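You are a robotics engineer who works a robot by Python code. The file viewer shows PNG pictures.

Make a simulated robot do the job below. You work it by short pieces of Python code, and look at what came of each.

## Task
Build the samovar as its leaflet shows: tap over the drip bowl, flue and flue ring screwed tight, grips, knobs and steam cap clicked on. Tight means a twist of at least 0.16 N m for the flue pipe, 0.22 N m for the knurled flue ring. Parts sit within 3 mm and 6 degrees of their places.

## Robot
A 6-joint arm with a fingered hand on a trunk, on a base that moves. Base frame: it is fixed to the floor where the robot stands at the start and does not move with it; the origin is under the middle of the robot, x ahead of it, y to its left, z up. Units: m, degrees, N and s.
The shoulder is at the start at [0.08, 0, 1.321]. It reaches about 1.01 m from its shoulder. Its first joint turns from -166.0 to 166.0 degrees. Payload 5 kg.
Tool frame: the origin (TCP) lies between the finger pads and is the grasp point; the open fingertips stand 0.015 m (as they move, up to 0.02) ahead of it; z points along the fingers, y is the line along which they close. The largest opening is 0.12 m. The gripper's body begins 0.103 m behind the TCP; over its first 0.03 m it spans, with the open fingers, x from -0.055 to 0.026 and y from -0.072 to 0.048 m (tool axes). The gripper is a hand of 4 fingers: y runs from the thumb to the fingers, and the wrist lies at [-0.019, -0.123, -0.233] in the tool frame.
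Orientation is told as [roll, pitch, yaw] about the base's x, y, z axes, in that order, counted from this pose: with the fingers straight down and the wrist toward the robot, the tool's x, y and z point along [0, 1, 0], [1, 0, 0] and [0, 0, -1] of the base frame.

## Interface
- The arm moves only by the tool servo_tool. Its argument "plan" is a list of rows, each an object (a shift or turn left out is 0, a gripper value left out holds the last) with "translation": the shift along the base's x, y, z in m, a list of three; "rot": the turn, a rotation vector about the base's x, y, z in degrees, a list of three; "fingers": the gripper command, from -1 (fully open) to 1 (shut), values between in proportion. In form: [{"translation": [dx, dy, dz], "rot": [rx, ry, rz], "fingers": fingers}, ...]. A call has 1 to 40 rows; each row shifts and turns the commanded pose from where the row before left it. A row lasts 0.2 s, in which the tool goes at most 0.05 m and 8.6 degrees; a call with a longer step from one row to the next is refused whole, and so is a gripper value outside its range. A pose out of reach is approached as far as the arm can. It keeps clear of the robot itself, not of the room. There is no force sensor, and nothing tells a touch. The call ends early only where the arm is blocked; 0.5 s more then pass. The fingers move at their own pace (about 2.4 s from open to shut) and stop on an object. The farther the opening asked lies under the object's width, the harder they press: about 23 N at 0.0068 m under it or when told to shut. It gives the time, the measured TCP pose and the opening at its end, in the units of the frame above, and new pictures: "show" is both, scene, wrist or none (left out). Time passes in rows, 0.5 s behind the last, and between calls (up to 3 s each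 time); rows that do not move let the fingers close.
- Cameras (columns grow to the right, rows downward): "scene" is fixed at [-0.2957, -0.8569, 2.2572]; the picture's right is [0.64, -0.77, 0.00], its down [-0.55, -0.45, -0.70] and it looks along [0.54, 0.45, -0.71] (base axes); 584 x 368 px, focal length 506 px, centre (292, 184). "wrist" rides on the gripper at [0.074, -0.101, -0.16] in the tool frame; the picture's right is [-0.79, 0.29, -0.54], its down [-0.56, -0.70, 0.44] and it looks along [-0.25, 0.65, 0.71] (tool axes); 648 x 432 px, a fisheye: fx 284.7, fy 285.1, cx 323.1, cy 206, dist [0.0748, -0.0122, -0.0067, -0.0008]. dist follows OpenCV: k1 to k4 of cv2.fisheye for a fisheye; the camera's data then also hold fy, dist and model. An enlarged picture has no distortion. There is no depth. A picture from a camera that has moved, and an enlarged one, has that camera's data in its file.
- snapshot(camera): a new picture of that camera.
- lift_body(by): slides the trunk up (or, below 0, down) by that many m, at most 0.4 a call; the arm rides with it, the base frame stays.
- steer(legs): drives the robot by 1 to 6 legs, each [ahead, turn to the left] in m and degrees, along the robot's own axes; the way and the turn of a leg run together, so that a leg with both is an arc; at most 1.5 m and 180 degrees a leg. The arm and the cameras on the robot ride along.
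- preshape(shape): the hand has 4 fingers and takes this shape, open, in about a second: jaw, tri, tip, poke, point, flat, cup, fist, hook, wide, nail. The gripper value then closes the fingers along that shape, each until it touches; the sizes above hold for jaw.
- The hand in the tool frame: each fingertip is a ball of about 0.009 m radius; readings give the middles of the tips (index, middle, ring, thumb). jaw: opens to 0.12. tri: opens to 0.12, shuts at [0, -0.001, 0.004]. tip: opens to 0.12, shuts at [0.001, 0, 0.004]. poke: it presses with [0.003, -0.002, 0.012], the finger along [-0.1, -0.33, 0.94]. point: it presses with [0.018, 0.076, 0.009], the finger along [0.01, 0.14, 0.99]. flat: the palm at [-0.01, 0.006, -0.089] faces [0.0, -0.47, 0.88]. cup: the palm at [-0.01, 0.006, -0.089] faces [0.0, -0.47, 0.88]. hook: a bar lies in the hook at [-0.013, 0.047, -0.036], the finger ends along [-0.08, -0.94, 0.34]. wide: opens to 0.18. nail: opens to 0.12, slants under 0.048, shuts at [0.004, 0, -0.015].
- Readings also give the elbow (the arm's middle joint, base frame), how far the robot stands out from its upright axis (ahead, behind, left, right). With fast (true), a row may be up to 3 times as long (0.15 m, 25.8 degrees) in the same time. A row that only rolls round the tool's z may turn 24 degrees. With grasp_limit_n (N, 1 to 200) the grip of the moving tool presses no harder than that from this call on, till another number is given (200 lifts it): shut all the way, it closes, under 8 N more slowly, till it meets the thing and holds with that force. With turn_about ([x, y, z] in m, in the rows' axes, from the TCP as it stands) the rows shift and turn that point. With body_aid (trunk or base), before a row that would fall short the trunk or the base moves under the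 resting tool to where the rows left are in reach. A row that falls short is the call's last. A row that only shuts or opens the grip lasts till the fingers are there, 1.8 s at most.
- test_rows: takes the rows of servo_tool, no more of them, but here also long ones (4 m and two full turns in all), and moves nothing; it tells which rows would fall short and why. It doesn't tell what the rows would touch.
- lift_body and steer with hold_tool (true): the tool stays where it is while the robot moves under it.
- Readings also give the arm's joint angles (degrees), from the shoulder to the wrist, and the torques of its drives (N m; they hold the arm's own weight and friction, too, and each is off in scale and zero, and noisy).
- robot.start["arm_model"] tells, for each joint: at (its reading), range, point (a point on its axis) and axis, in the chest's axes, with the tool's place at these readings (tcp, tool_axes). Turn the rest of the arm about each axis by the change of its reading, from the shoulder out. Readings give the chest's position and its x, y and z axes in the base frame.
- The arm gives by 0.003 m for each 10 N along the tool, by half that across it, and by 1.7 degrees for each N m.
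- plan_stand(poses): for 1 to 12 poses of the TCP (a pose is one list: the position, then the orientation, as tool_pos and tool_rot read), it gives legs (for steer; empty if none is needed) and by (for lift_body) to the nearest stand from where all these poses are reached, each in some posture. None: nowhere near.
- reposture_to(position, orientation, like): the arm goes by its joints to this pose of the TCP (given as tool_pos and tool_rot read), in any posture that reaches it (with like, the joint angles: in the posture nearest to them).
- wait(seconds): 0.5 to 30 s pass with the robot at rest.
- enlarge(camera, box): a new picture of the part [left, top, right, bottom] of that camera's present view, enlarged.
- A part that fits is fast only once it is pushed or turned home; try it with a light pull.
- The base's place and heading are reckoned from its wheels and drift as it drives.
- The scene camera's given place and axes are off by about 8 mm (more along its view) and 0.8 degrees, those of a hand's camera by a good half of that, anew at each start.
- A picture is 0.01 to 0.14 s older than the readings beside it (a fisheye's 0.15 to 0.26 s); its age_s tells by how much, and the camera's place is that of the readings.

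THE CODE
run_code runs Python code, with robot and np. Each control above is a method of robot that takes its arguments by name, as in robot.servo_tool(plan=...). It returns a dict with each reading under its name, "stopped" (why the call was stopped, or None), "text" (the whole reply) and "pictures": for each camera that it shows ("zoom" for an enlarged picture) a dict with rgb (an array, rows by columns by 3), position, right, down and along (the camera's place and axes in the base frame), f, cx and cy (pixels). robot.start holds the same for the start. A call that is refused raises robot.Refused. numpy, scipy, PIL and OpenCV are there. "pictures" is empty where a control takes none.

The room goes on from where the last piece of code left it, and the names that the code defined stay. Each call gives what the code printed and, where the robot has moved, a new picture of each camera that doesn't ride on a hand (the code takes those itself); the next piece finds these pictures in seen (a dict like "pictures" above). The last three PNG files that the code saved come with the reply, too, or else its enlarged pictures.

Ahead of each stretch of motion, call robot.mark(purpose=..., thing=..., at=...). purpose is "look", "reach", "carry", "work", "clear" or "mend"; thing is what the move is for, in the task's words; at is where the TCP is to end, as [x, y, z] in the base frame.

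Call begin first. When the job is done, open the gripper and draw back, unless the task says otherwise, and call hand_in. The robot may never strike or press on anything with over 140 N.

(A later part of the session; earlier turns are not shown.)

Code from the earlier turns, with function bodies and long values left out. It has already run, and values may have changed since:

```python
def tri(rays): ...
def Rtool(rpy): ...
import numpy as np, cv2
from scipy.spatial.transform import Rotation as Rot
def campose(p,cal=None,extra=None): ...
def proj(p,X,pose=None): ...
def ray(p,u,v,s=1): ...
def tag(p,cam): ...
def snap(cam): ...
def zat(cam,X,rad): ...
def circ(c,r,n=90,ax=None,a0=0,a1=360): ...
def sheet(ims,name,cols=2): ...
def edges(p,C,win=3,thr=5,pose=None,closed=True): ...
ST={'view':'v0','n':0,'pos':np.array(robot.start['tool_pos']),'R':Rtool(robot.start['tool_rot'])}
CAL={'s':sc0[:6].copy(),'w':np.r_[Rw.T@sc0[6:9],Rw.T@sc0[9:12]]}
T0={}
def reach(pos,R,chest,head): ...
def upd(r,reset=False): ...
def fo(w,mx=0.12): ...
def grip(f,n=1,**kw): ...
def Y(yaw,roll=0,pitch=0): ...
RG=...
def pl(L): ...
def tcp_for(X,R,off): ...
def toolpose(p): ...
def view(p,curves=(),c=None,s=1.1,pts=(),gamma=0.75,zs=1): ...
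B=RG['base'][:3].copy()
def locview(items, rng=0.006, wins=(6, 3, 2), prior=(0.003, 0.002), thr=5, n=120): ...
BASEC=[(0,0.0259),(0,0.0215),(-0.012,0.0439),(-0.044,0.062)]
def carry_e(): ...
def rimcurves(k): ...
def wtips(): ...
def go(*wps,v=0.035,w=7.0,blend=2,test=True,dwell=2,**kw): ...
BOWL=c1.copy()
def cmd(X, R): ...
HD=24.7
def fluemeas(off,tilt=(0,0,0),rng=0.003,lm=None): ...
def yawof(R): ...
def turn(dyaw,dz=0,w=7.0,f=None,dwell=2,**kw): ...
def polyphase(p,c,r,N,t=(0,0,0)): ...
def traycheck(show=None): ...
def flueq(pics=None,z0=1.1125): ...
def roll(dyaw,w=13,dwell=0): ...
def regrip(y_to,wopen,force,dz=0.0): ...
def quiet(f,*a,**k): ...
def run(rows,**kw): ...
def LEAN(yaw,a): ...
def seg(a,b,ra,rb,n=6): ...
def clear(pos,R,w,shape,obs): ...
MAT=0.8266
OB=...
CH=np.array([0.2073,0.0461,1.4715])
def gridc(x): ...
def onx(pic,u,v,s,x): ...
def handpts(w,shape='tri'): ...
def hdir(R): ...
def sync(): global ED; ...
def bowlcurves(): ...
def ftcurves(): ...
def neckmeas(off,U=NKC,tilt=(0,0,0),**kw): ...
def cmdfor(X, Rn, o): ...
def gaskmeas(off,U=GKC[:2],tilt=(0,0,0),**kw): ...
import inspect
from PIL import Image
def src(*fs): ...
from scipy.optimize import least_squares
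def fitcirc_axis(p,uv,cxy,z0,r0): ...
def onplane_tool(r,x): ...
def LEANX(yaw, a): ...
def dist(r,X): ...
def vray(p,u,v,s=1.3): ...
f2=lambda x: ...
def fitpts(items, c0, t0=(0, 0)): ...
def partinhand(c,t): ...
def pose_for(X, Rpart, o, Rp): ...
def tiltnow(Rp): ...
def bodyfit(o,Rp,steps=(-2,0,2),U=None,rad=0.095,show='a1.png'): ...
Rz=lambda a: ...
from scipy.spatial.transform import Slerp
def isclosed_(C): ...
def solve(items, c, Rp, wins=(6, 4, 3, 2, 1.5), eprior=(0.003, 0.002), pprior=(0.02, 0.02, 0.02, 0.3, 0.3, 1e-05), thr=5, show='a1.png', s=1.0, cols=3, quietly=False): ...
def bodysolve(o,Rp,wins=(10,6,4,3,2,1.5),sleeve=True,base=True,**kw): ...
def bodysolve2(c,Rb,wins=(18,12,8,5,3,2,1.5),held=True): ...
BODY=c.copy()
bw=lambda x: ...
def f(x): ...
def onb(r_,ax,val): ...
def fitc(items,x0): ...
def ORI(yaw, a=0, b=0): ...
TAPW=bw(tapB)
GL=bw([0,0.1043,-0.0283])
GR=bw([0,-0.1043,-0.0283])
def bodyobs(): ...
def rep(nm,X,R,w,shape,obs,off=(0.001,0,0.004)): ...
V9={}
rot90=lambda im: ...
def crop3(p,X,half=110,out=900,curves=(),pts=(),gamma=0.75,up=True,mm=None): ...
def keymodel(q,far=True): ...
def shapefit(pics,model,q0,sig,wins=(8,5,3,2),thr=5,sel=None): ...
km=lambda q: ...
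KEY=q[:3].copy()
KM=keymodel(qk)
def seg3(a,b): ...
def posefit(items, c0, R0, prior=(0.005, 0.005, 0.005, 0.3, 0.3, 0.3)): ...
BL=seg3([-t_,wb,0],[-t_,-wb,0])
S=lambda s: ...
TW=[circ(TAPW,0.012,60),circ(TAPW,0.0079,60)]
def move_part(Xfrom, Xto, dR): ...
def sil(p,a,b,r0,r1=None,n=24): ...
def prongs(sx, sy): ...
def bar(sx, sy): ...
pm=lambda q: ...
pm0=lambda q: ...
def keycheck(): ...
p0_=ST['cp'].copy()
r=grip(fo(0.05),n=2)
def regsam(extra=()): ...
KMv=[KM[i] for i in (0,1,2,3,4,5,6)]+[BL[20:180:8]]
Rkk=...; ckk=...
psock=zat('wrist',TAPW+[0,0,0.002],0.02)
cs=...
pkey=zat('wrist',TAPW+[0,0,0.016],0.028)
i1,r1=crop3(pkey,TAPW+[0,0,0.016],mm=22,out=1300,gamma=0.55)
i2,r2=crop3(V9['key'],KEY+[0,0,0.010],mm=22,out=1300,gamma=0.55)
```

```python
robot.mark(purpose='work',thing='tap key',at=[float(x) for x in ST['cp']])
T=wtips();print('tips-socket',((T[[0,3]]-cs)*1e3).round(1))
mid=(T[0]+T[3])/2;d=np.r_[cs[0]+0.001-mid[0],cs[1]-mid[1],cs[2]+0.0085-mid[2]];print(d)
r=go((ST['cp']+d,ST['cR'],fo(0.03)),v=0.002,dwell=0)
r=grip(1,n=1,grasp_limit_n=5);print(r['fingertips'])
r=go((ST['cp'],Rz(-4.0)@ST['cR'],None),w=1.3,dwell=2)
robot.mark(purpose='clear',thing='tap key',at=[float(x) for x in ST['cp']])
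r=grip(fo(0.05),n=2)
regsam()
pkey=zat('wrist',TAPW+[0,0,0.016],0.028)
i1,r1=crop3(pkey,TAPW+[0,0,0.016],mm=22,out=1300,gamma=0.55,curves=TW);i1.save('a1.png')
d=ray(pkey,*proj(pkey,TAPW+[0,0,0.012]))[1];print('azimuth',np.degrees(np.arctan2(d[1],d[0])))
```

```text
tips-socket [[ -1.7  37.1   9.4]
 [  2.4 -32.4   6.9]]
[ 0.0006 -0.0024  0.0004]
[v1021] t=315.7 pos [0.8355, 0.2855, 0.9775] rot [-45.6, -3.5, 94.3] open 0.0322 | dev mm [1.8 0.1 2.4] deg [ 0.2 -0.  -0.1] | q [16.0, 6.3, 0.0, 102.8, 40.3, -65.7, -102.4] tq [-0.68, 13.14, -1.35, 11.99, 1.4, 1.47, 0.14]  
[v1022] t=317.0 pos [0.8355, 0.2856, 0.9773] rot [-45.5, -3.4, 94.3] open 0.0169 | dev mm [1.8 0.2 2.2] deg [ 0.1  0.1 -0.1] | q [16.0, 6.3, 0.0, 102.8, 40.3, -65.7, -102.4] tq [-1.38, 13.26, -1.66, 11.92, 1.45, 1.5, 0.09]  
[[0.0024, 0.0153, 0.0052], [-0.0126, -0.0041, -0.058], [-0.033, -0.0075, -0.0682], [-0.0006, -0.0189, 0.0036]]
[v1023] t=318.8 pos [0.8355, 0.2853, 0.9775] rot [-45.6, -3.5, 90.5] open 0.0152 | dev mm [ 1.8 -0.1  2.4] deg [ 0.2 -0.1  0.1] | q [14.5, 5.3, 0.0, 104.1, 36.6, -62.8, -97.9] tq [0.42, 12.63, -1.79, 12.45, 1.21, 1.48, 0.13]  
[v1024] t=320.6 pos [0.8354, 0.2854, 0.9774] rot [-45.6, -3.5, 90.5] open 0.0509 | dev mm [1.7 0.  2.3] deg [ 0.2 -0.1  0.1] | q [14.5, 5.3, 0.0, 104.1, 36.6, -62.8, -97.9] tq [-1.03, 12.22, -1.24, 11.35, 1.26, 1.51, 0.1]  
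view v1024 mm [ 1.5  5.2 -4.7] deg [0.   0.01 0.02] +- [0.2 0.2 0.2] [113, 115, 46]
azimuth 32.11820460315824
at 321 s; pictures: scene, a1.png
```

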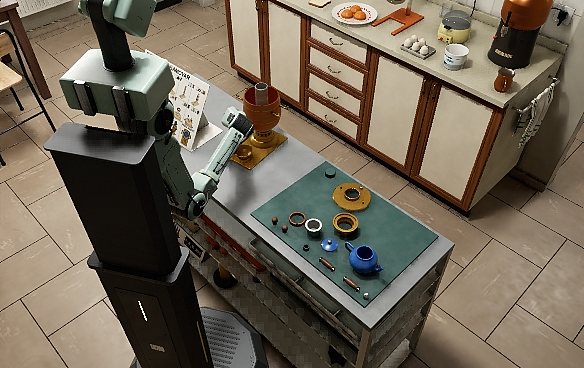

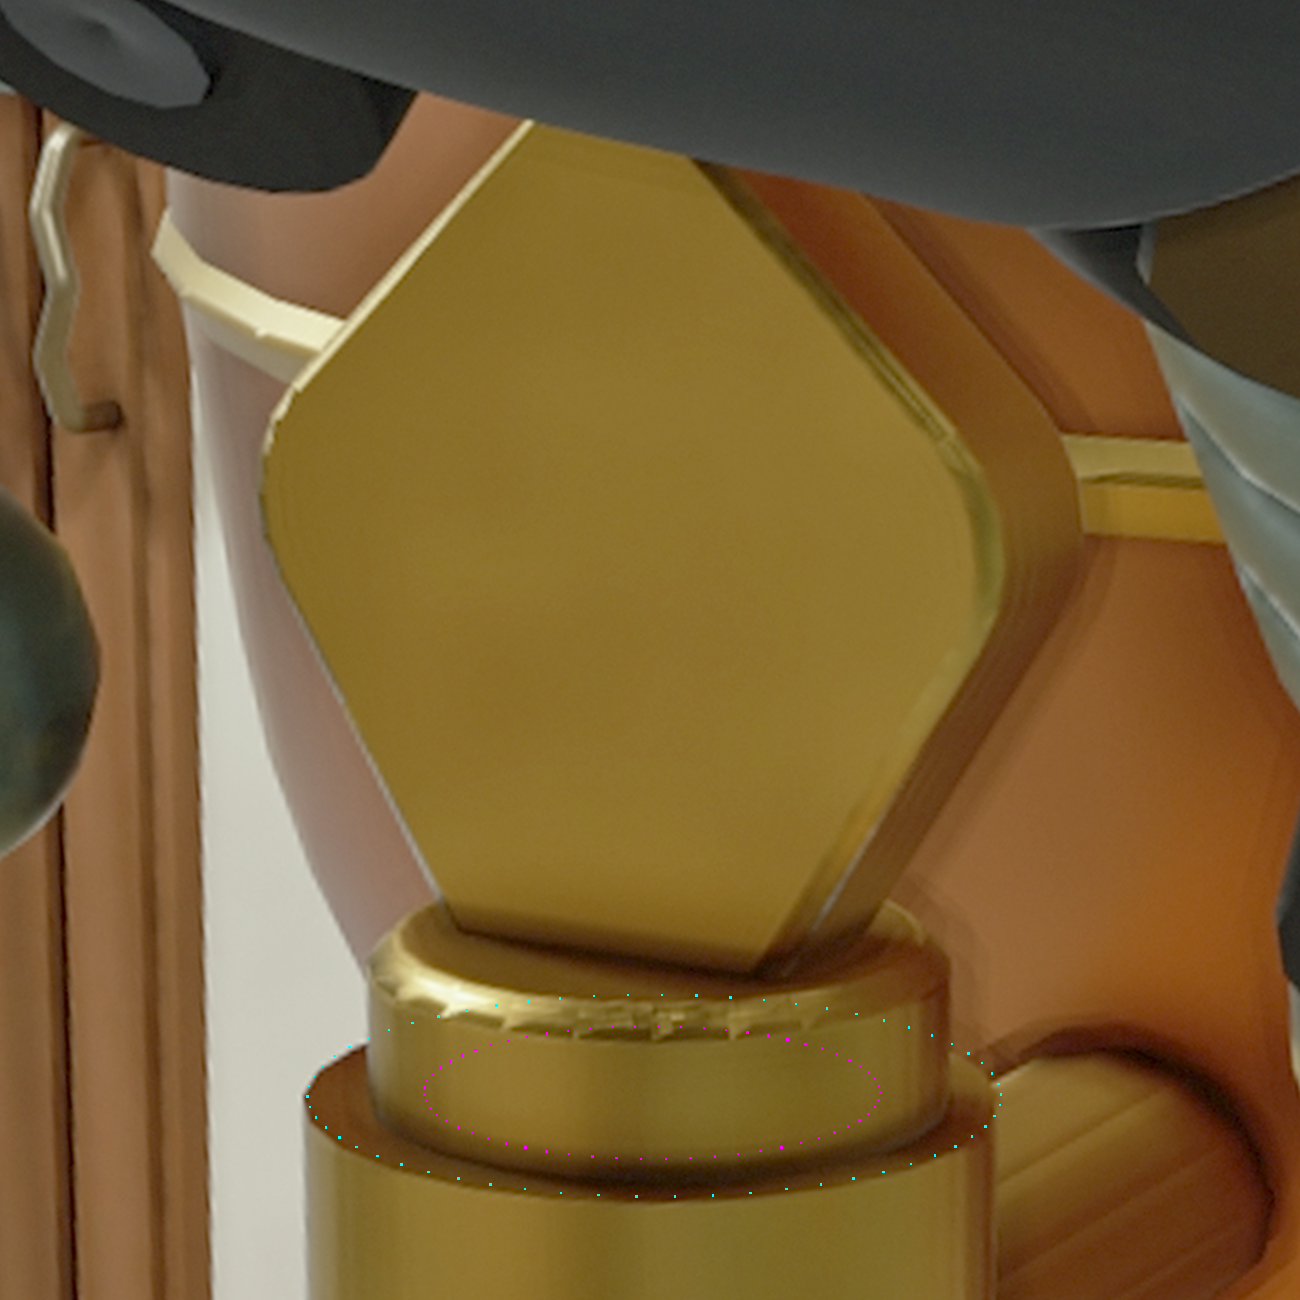

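```python
G1=np.array([0.585,-0.32,0.839]);G2=np.array([0.572,-0.42,0.839])
gs1=zat('scene',G1,0.045);gs2=zat('scene',G2,0.045)
def gripcurves(p,c,R,g):
    rm,re,lm,le,rp,lp=g;ax=R[:,0];P=lambda s:c+s*ax
    L=sil(p,P(-lm*0.9),P(lm*0.9),rm,n=20)
    for sg in (1,-1):
        f=lambda s:rm+(re-rm)*(s-lm)/(le-lm)
        s0,s1=lm+0.002,le-0.002
        L+=sil(p,P(sg*s0),P(sg*s1),f(s0),f(s1),n=12)
    cam=campose(p)[1]
    for sg in (1,-1):
        v=cam-P(sg*le);v-=ax*(v@ax);v/=np.linalg.norm(v);w=np.cross(ax,v);th=np.radians(np.linspace(-60,60,20))
        L.append(P(sg*le)+re*(np.outer(np.cos(th),v)+np.outer(np.sin(th),w)))
    for sg in (1,-1):
        v=cam-P(sg*lp);v-=ax*(v@ax);v/=np.linalg.norm(v);w=np.cross(ax,v);th=np.radians(np.linspace(-60,60,10))
        L.append(P(sg*lp)+rp*(np.outer(np.cos(th),v)+np.outer(np.sin(th),w)))
    return L
gp=np.array([0.0095,0.007,0.011,0.025,0.003,0.033])
ims=[];RR=[]
for p,c_ in ((V9['grip1'],G1),(T0['grip1','wrist'],G1),(gs1,G1),(T0['grip2','wrist'],G2),(gs2,G2)):
    im,r_=crop3(p,c_,mm=42,out=660,curves=gripcurves(p,c_,Rz(82.8),gp),gamma=0.6);ims.append(im);RR.append(r_)
sheet(ims,'a1.png',3)
```

```text
at 321 s; pictures: a1.png
```

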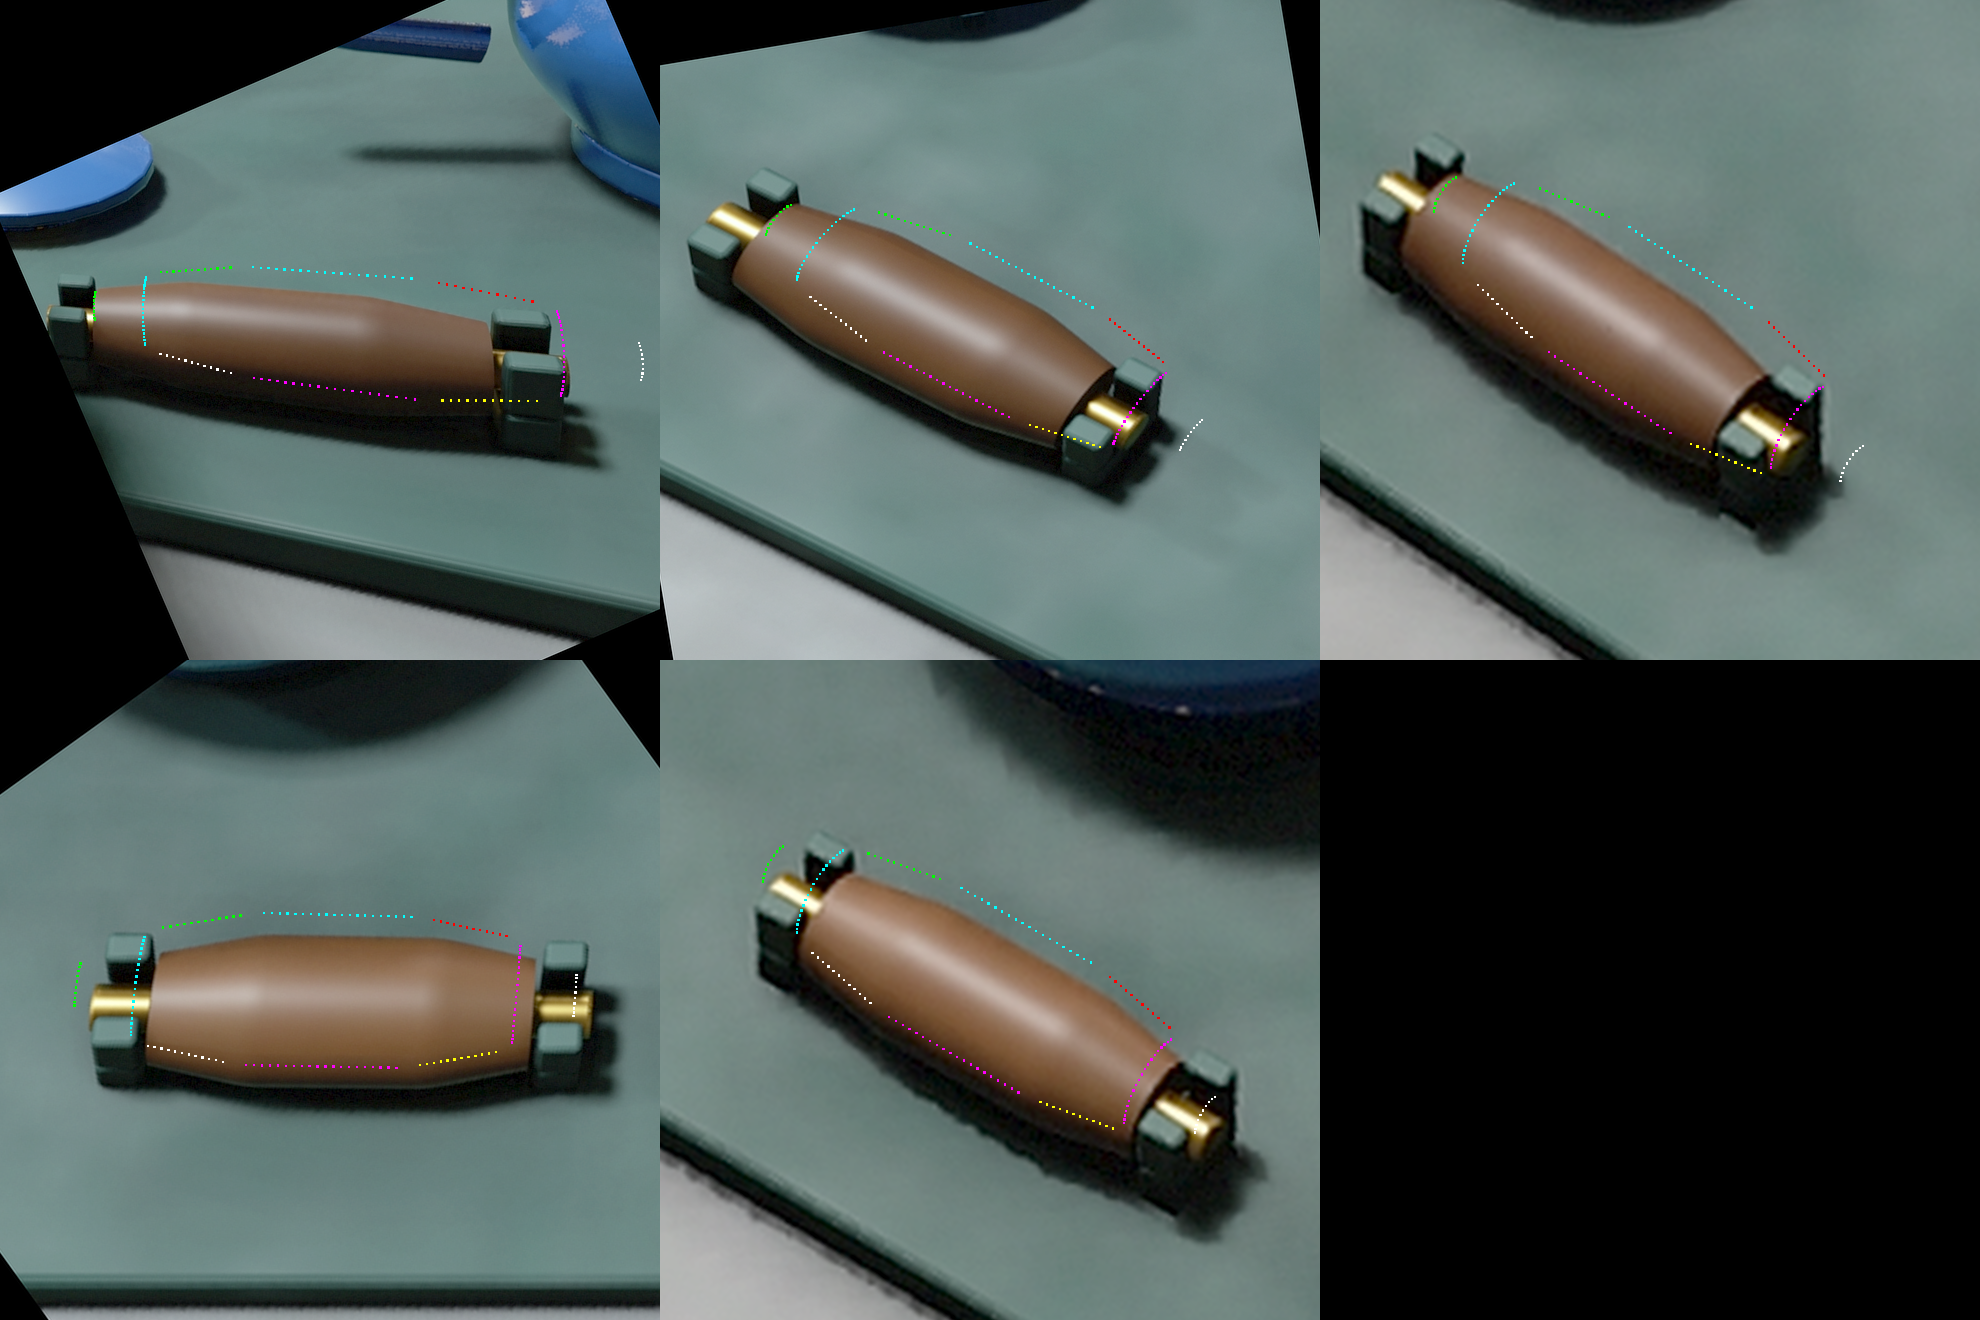

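```python
a,_=tri([RR[0](290,348),RR[1](925-660,325),RR[2](1585-1320,322)]);b,_=tri([RR[3](340,1011-660),RR[4](990-660,1013-660)]);print(a,b)
P1=[V9['grip1'],T0['grip1','wrist'],gs1];P2=[T0['grip2','wrist'],gs2]
def multifit(pics,models,q0,sig,wins=(8,5,3,2),thr=5):
    q=np.array(q0,float);q0=q.copy();sig=np.array(sig,float)
    for win in wins:
        obs=[]
        for p,m in zip(pics,models):
            o=[]
            for C in m(q): ok,uv,nn=edges(p,C,win,thr,closed=isclosed_(C));o.append((ok,uv[ok],nn[ok]))
            obs.append(o)
        def f(q):
            out=[(q-q0)/sig]
            for p,m,o in zip(pics,models,obs):
                for C,(ok,uv,nn) in zip(m(q),o):
                    if ok.any(): d=((proj(p,C[ok])-uv)*nn).sum(1);out.append(np.sign(d)*np.sqrt(np.log1p((d/0.8)**2))*0.8)
            return np.concatenate(out)
        so=least_squares(f,q,x_scale=sig);q=so.x
    sd=np.sqrt(np.diag(np.linalg.inv(so.jac.T@so.jac)))
    print(q.round(4),'+-',(sd/sig).round(2),[sum(int(x[0].sum()) for x in o) for o in obs]);return q
ms=[(lambda q,p=p:gripcurves(p,np.r_[q[0:2],q[4]],Rz(q[5]),q[6:])) for p in P1]+[(lambda q,p=p:gripcurves(p,np.r_[q[2:4],q[4]],Rz(q[5]),q[6:])) for p in P2]
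q=multifit(P1+P2,ms,np.r_[a[:2],b[:2]+(b[2]-a[2])*np.array([0.45,0.1]),a[2],82.8,0.0094,0.007,0.0125,0.0255,0.003,0.0335],[0.003]*5+[1]+[0.001]*6,wins=(6,5,4,3,2))
G1=np.r_[q[0:2],q[4]];G2=np.r_[q[2:4],q[4]];gp=q[6:]
sheet([crop3(p,c_,mm=42,out=660,curves=m(q),gamma=0.6)[0] for p,m,c_ in zip(P1+P2,ms,[G1]*3+[G2]*2)],'a1.png',3)
```

```text
[ 0.5816 -0.313   0.8387] [ 0.5694 -0.4213  0.8382]
[ 0.5828 -0.3124  0.5696 -0.422   0.8372 83.1221  0.0095  0.007   0.0121  0.0251  0.003   0.0331] +- [0.01 0.01 0.01 0.01 0.01 0.05 0.01 0.03 0.18 0.02 0.12 0.03] [137, 143, 148, 147, 146]
at 321 s; pictures: a1.png
```

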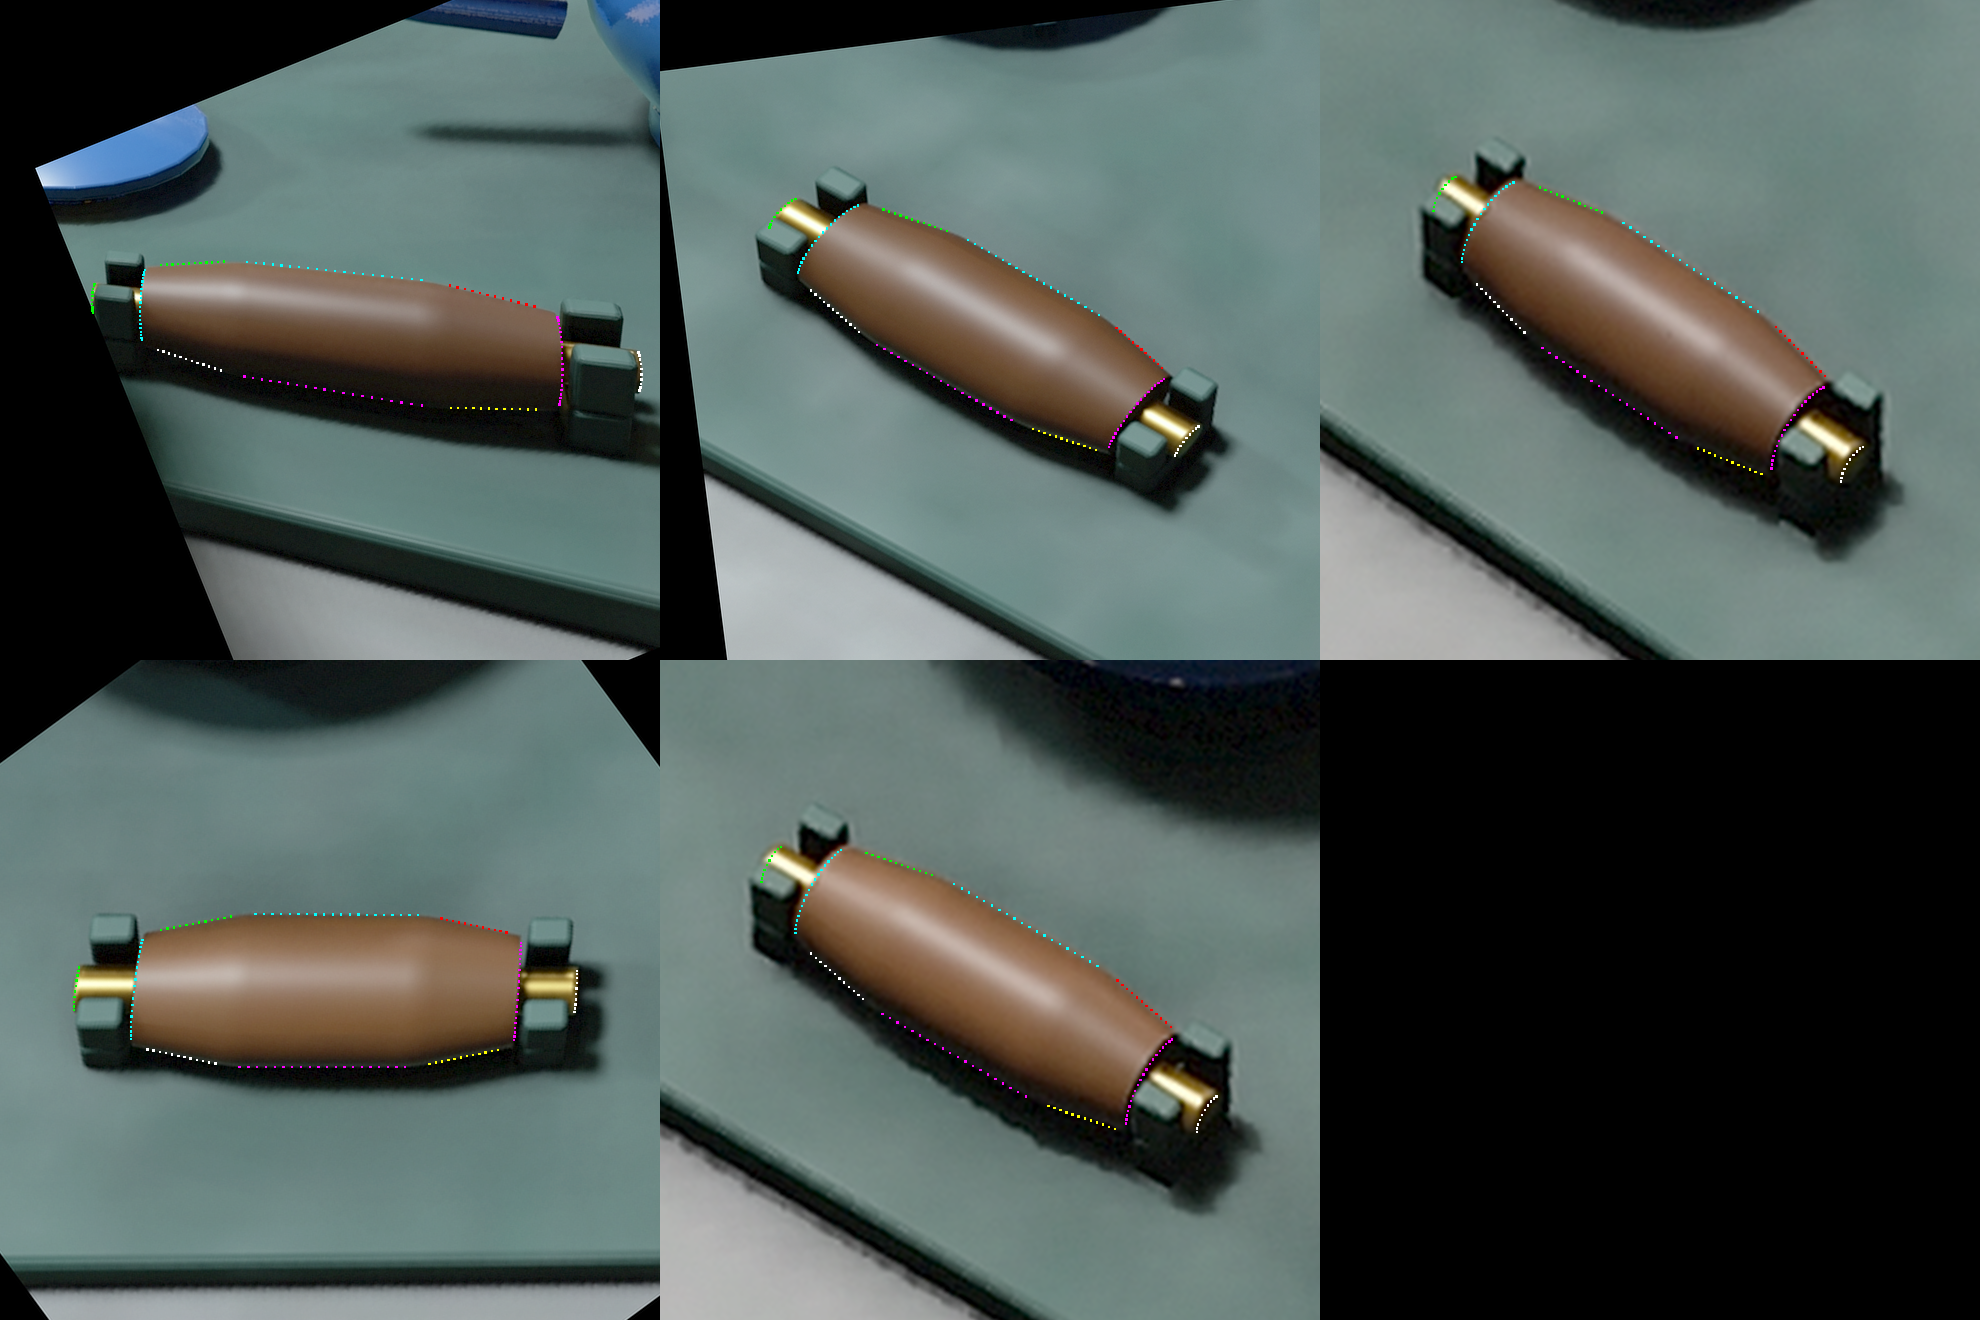

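```python
TP=np.array([0.6605,-0.4077,0.9018])
tps=zat('scene',TP-[0,0,0.035],0.09);tpw=T0['teapot','wrist']
prof=[(0.9018,0.030),(0.895,0.032),(0.885,0.043),(0.872,0.049),(0.858,0.049),(0.845,0.044),(0.834,0.033),(0.8266,0.03)]
cv=[circ([TP[0],TP[1],z],r_,90) for z,r_ in prof]
ia,ra=crop3(tpw,TP-[0,0,0.035],mm=100,out=980,curves=cv,gamma=0.6);ib,rb=crop3(tps,TP-[0,0,0.035],mm=100,out=980,curves=cv,gamma=0.6)
sheet([ia,ib],'a1.png',2)
```

```text
at 321 s; pictures: a1.png
```

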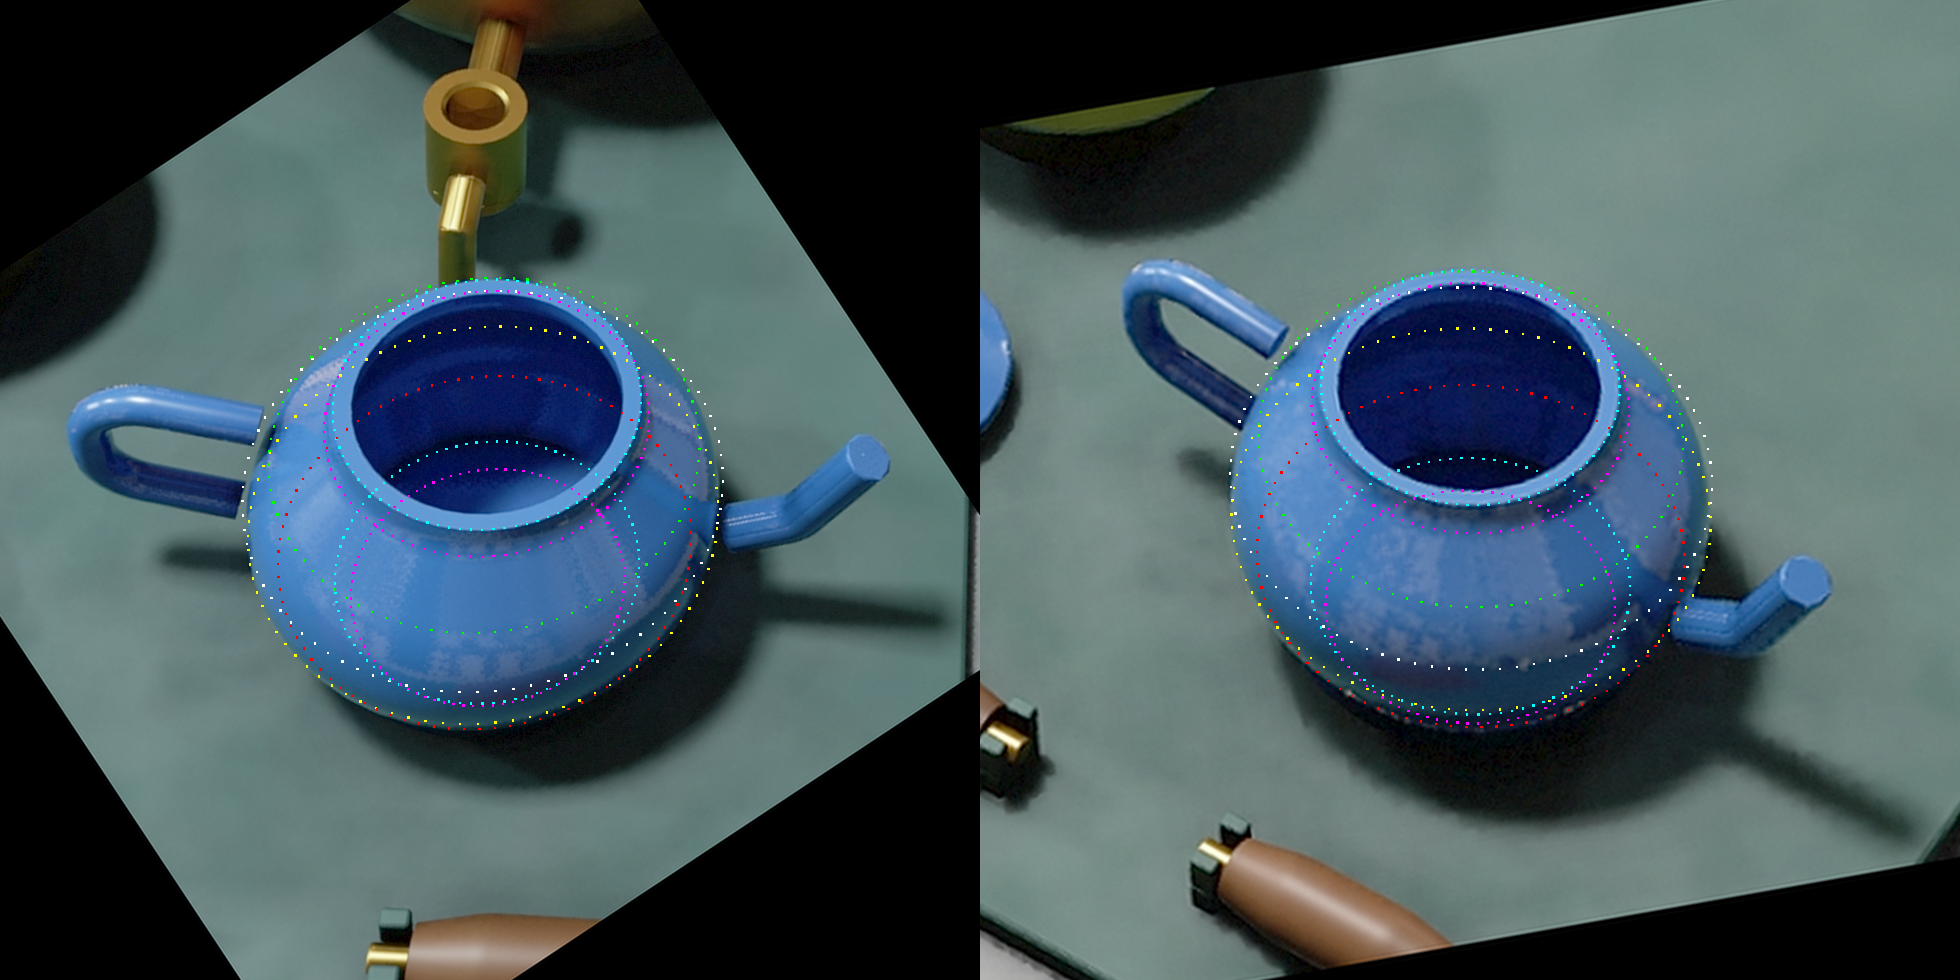

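```python
MO={k:OB[k] for k in ('strainer','crown','knob1','knob2','ring')};MO['mat']=(0.7,-0.2,1,0.7,MAT)
for i,(z0,z1,r_) in enumerate([(0.8266,0.845,0.043),(0.845,0.868,0.049),(0.868,0.875,0.0475),(0.875,0.881,0.0445),(0.881,0.887,0.041),(0.887,0.893,0.037),(0.893,0.902,0.032)]): MO['tp%d'%i]=(TP[0],TP[1],r_,z0,z1)
for i,s_ in enumerate((0.055,0.065,0.075,0.082)): MO['th%d'%i]=(TP[0]+0.125*s_,TP[1]+s_,0.005,0.845,0.888)
MO['tlid']=(0.655,-0.275,0.03,0.8266,0.847);MO['tknob']=(0.655,-0.275,0.008,0.8266,0.863);MO['cap']=(0.56,-0.485,0.011,0.8266,0.85);MO['kh']=(0.595,-0.213,0.012,0.8266,0.843)
def rep(nm,X,R,w,shape,obs,off=(0.001,0,0.004),n=4):
    pos=tcp_for(X,R,off);q,e=reach(pos,R,CH,HD);print(nm,pos.round(3),q.round(0),round(e,4),clear(pos,R,w,shape,obs)[:n])
for a,b in ((0,-25),(10,-25),(15,-25),(20,-25),(15,-15),(15,-30),(20,-30)):
    rep('G2 %d %d'%(a,b),G2,ORI(-6.9,a,b),0.03,'tip',MO,off=(0.001,0,0.0042+0.024*np.sin(np.radians(a))))
for a,b in ((0,25),(0,20),(0,-25)): rep('G1 %d %d'%(a,b),G1,ORI(-6.9,a,b),0.034,'tip',MO,off=(0.001,0,0.0048))
BO=bodyobs()
for sx in (1,-1):
    for sy in (1,-1):
        for y in (0.08,0.09,0.0988,0.11): X=bw([sx*0.029,sy*y,0]);BO['f%d%d%d'%(sx,sy,y*1000)]=(X[0],X[1],0.003,BODY[2]-0.039,BODY[2]-(0.0233 if y>0.095 else 0.031))
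for a,b in ((-20,-25),(-25,-25),(-30,-25),(-30,-15),(-35,-20)): rep('GR %d %d'%(a,b),GR,ORI(-88,a,b),0.022,'tip',BO,off=(0.001,0,0.009))
for a,b in ((-20,20),(-25,25),(-30,25),(-35,25)): rep('GL %d %d'%(a,b),GL,ORI(92,a,b),0.022,'tip',BO,off=(0.001,0,0.0048))
```

```text
G2 0 -25 [ 0.569 -0.425  0.841] [100.  50.   0.  12.  45. -74. -78.] 0.0035 [(('index', 'tp1'), -3), (('index', 'tp2'), -2), (('index', 'tp3'), 0), (('index', 'mat'), 2)]
G2 10 -25 [ 0.568 -0.426  0.844] [103.  48.   0.  12.  54. -76. -87.] 0.0059 [(('thumb', 'mat'), 2), (('index', 'tp1'), 4), (('index', 'tp2'), 5), (('index', 'tp3'), 8)]
G2 15 -25 [ 0.567 -0.427  0.846] [105.  47.   0.  12.  58. -77. -91.] 0.0085 [(('thumb', 'mat'), 1), (('index', 'tp1'), 8), (('index', 'tp2'), 9), (('index', 'tp3'), 11)]
G2 20 -25 [ 0.565 -0.428  0.847] [106.  46.   0.  12.  62. -78. -95.] 0.0122 [(('thumb', 'mat'), 1), (('index', 'tp1'), 11), (('index', 'tp2'), 12), (('ring', 'cap'), 14)]
G2 15 -15 [ 0.567 -0.425  0.847] [104.  33.   0.  43.  55. -80. -82.] 0.0 [(('thumb', 'mat'), 2), (('index', 'tp1'), 6), (('index', 'tp2'), 7), (('index', 'tp3'), 9)]
G2 15 -30 [ 0.567 -0.428  0.845] [105.  47.   0.  12.  58. -78. -88.] 0.0213 [(('thumb', 'mat'), 1), (('ring', 'cap'), 8), (('index', 'tp1'), 8), (('index', 'tp2'), 10)]
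G2 20 -30 [ 0.565 -0.429  0.847] [106.  47.   0.  12.  62. -80. -92.] 0.025 [(('thumb', 'mat'), 1), (('ring', 'cap'), 9), (('index', 'tp1'), 11), (('index', 'tp2'), 13)]
G1 0 25 [ 0.583 -0.311  0.842] [ 82.  -4.   0. 100.  17. -56. -63.] 0.0 [(('index', 'mat'), 1), (('thumb', 'mat'), 4), (('index', 'tlid'), 6), (('index', 'tknob'), 14)]
G1 0 20 [ 0.583 -0.312  0.842] [ 84.  -2.   0.  99.  21. -61. -63.] 0.0 [(('index', 'mat'), 1), (('thumb', 'mat'), 4), (('index', 'tlid'), 7), (('index', 'tknob'), 18)]
G1 0 -25 [ 0.582 -0.315  0.841] [ 96.  22.   0.  64.  44. -90. -58.] 0.0 [(('index', 'mat'), 2), (('thumb', 'mat'), 3), (('ring', 'tp2'), 4), (('ring', 'tp1'), 4)]
GR -20 -25 [0.948 0.186 1.042] [  10.   33.    0.   85.  -23. -101.  107.] 0.0 [(('thumb', 'b2'), 4), (('thumb', 'b1'), 4), (('thumb', 'b0'), 5), (('thumb', 'b3'), 8)]
GR -25 -25 [0.948 0.186 1.042] [  12.   32.    0.   87.  -18. -101.  108.] 0.0 [(('thumb', 'b2'), 5), (('thumb', 'b1'), 6), (('thumb', 'b0'), 7), (('thumb', 'b3'), 10)]
GR -30 -25 [0.948 0.185 1.042] [  14.   32.    0.   88.  -12. -101.  109.] 0.0 [(('thumb', 'b2'), 7), (('thumb', 'b1'), 7), (('thumb', 'b0'), 9), (('thumb', 'b3'), 12)]
GR -30 -15 [0.95  0.185 1.042] [  15.   38.    0.   80.  -10. -106.  102.] 0.0 [(('thumb', 'b2'), 7), (('thumb', 'b1'), 7), (('thumb', 'b0'), 9), (('thumb', 'b3'), 12)]
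GR -35 -20 [0.949 0.184 1.042] [  17.   34.    0.   85.   -5. -103.  106.] 0.0 [(('thumb', 'b1'), 9), (('thumb', 'b2'), 9), (('thumb', 'b0'), 10), (('thumb', 'b3'), 14)]
GL -20 20 [0.945 0.399 1.04 ] [ -0.  48.   0.  59.  10. -85. -76.] 0.0 [(('thumb', 'b2'), 2), (('thumb', 'b1'), 3), (('thumb', 'b0'), 4), (('thumb', 'b3'), 5)]
GL -25 25 [0.944 0.399 1.04 ] [ -2.  46.   0.  62.   4. -84. -78.] 0.0 [(('thumb', 'b2'), 3), (('thumb', 'b1'), 5), (('thumb', 'b0'), 6), (('thumb', 'b3'), 7)]
GL -30 25 [0.944 0.4   1.039] [ -4.  48.   0.  59.  -1. -85. -77.] 0.0 [(('thumb', 'b2'), 4), (('thumb', 'b1'), 6), (('thumb', 'b0'), 7), (('thumb', 'b3'), 9)]
GL -35 25 [0.944 0.4   1.039] [ -6.  50.   0.  54.  -5. -85. -77.] 0.0 [(('thumb', 'b2'), 6), (('thumb', 'b1'), 7), (('thumb', 'b0'), 8), (('thumb', 'b3'), 10)]
at 321 s; pictures: none, as the robot has not moved
```

```python
ED=np.array([0.0025,0.0015,-0.001])
Rg1=ORI(-6.9,4,22);offG=np.array([0.0012,0,0.0062])
pg=tcp_for(G1,Rg1,offG);hg=cmd(pg+[0,0,0.035],Rg1)
p0_=ST['cp'].copy();R0=ST['cR'].copy()
sl=Slerp([0,1],Rot.from_matrix([R0,Rg1]));S=lambda s:sl(s).as_matrix()
p1=p0_+[-0.04,-0.004,0.04];p2=np.array([0.72,0.10,1.02]);p3=np.array([0.61,-0.24,0.93])
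for p_,s_ in ((p1,0),(p2,0.35),(p3,0.95),(hg,1)): print(reach(p_,S(s_),CH,HD))
robot.mark(purpose='reach',thing='wooden grip',at=[float(x) for x in pg])
r=go((p1,S(0.0),None,0.02),(p2,S(0.35),None),(p3,S(0.95),fo(0.038)),(hg,Rg1,None,0.025),v=0.04,w=8,dwell=3)
print(r['fingertips'])
CAL[ST['view']]=np.r_[0.002,0.003,-0.003,0,0,0]
Image.fromarray(snap('wrist')['rgb']).resize((1296,864)).save('a2.png')
ks=zat('scene',TAPW,0.06);crop3(ks,TAPW,mm=70,out=900,gamma=0.6,curves=[u@Rz(1.8).T+TAPW+[0,0,0.006] for u in KM[:6]])[0].save('a1.png')
```

```text
(array([ 14.1035,   1.2951,   0.    , 115.6374,  34.065 , -68.7477, -92.6858]), np.float64(3.052647411446576e-13))
(array([ 32.5072, -14.4058,   0.    , 132.9348,  26.2626, -66.8533, -73.4945]), np.float64(6.018822720462144e-10))
(array([ 76.3118,  -8.9324,   0.    , 118.4953,  19.2236, -66.3953, -57.1057]), np.float64(6.242336670411566e-12))
(array([ 85.5382,  -3.9146,   0.    , 105.5679,  23.4501, -61.845 , -64.3096]), np.float64(4.778888313738907e-13))
[v1025] t=325.9 pos [0.5809, -0.3133, 0.8828] rot [-22.2, -4.1, -7.0] open 0.0391 | dev mm [ 0.9 -0.7  3.5] deg [-39.7   1.   89.4] | q [85.3, -4.0, 0.0, 106.0, 23.3, -61.8, -64.1] tq [-0.79, 8.39, -1.0, 11.53, 0.89, 1.5, 0.04]  
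[[0.0009, 0.028, 0.0053], [-0.0101, -0.0051, -0.0562], [-0.0327, -0.0073, -0.0648], [-0.0003, -0.0294, 0.0029]]
at 326 s; pictures: scene, a2.png, a1.png
```

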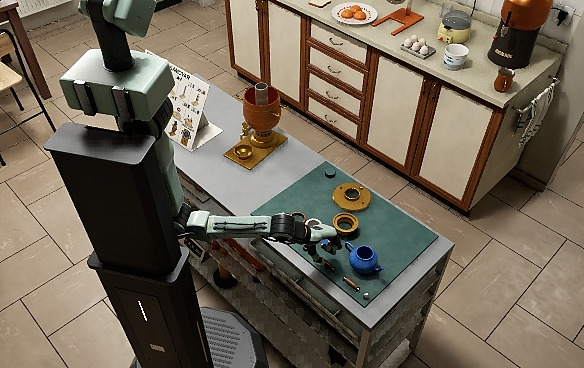

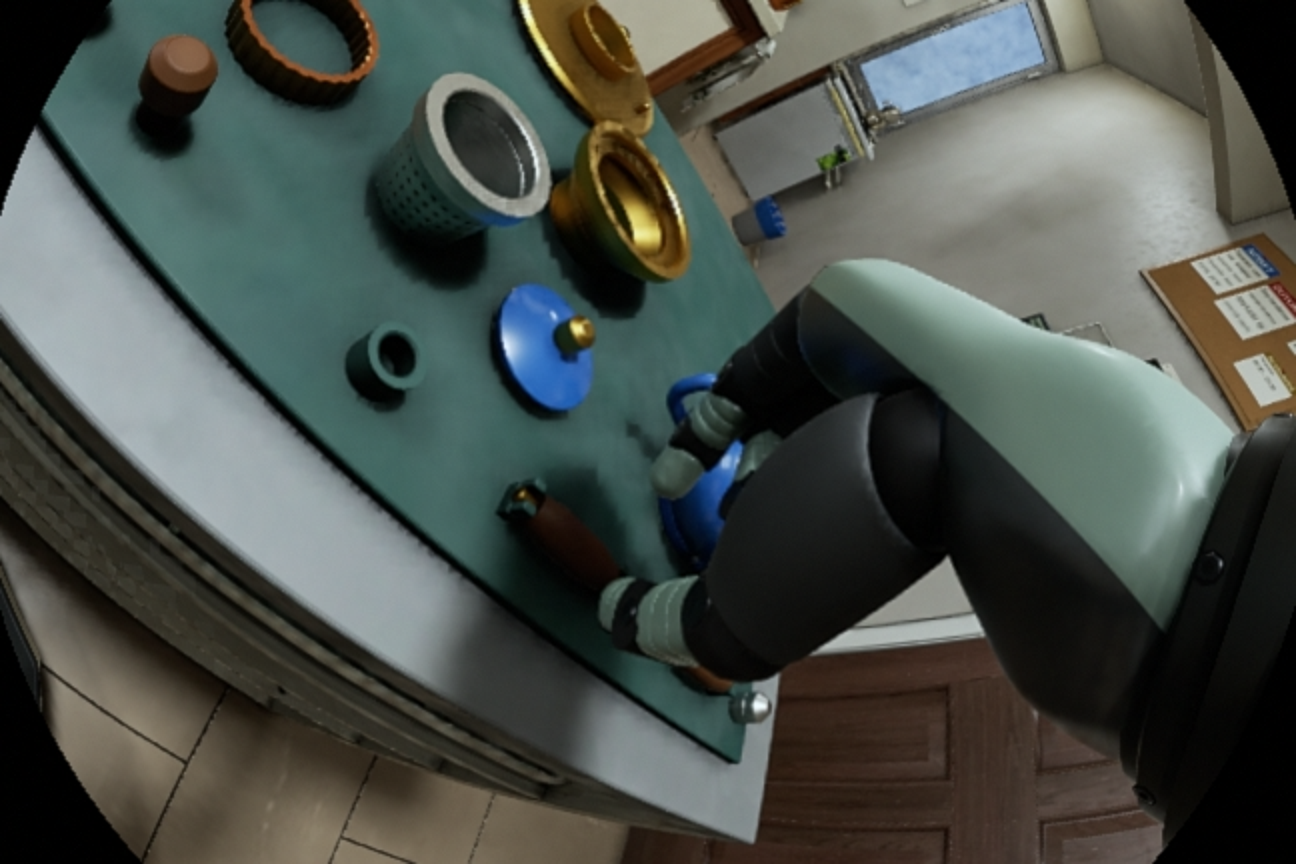

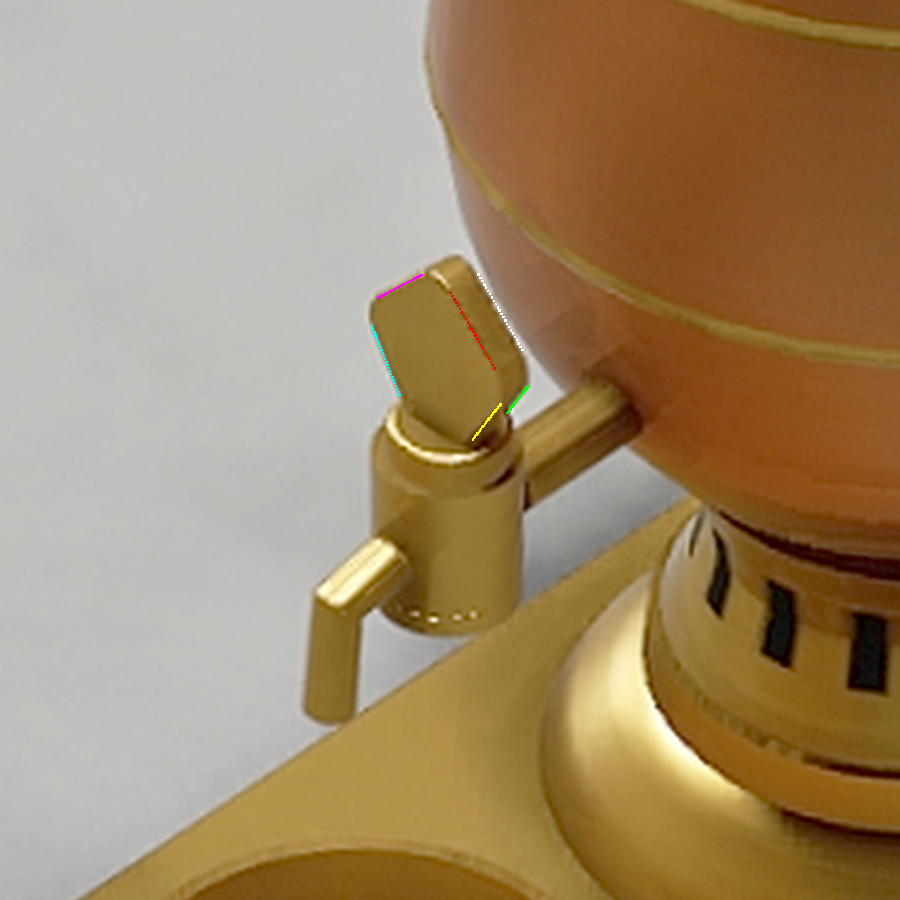

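```python
R0=np.array([[0,1,0],[1,0,0],[0,0,-1.0]])
import types,dis
used={}
def names(co):
    out={i.argval for i in dis.get_instructions(co) if i.opname in('LOAD_GLOBAL','LOAD_NAME')}
    for k in co.co_consts:
        if hasattr(k,'co_code'): out|=names(k)
    return out
G_=globals()
for k,v in list(G_.items()):
    if isinstance(v,types.FunctionType) and v.__globals__ is G_ and v.__name__!='<lambda>':
        for n in names(v.__code__):
            if n in G_ and not callable(G_[n]) and not isinstance(G_[n],types.ModuleType): used.setdefault(n,[]).append(k)
for n,v in used.items(): print(n,v[:6])
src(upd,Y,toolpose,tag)
```

```text
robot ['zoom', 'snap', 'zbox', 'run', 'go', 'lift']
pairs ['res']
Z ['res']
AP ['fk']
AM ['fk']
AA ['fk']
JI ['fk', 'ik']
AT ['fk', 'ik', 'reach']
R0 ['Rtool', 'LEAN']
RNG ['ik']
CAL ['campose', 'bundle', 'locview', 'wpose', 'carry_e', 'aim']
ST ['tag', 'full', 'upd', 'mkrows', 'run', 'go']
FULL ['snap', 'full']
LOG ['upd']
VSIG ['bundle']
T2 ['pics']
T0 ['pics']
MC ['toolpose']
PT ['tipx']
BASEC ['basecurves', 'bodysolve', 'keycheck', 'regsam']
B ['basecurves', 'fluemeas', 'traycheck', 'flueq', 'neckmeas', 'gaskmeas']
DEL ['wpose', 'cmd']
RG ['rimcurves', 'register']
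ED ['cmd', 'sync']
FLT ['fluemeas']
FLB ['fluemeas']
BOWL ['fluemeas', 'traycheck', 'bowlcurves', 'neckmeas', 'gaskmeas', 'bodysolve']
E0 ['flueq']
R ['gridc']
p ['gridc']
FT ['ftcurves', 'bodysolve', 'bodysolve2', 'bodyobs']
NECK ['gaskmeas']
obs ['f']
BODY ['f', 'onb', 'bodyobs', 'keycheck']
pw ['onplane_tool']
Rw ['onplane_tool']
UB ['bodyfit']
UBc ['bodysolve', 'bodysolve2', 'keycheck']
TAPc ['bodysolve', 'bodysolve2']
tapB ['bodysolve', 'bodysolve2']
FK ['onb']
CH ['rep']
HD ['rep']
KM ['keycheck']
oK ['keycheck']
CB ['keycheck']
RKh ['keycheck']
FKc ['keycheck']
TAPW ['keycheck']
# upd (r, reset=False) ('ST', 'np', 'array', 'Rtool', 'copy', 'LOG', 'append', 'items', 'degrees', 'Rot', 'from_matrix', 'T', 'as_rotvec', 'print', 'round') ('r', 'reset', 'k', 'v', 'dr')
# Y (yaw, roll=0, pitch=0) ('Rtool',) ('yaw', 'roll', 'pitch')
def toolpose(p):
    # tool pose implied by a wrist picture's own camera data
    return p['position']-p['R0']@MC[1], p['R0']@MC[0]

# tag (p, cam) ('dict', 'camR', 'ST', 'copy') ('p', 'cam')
at 326 s; pictures: none, as the robot has not moved
```

```python
PROT={k:globals()[k] for k in 'R0 AP AM AA JI AT RNG MC B DEL FT BOWL BASEC T0 T2 CH HD MAT CAL ST RG'.split()}
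def guard():
    for k,v in PROT.items():
        if globals()[k] is not v: print('RESTORED',k);globals()[k]=v
_go=go
def go(*a,**k): guard();return _go(*a,**k)
ST['R']=Rtool(*ST['r']['tool_rot']) if len(inspect.signature(Rtool).parameters)==3 else Rtool(ST['r']['tool_rot'])
print(np.degrees(Rot.from_matrix(ST['R']@ST['cR'].T).as_rotvec()))
def regmat(keys,extra=(),rng=0.004,**kw):
    carry_e();it=[(zat('wrist',RG[k][:3],max(RG[k][3]*1.4,0.025)),rimcurves(k)) for k in keys]+list(extra);locview(it,rng=rng,**kw);return it
it=regmat(['strainer','crown','knob2'])
pg_=zat('wrist',G1,0.04);Gc=gripcurves(pg_,G1,Rz(83.1),gp)
V25={'tlid':zat('wrist',[0.655,-0.275,0.845],0.04),'ring':zat('wrist',[0.681,-0.108,0.835],0.04),'strainer':it[0][0],'crown':it[1][0],'cap':zat('wrist',[0.56,-0.485,0.84],0.025)}
sheet([view(p,cs,s=1.0) for p,cs in it]+[view(pg_,Gc,s=1.0)],'a1.png',2)
sync()
```

```text
[-0.2101 -0.0751 -0.1141]
view v1025 mm [ 1.5  0.9 -3.3] deg [ 0.01 -0.09  0.  ] +- [0.1 0.1 0.2] [97, 112, 114, 114, 111]
ED [ 2.7  0.  -1.4]
at 326 s; pictures: a1.png
```

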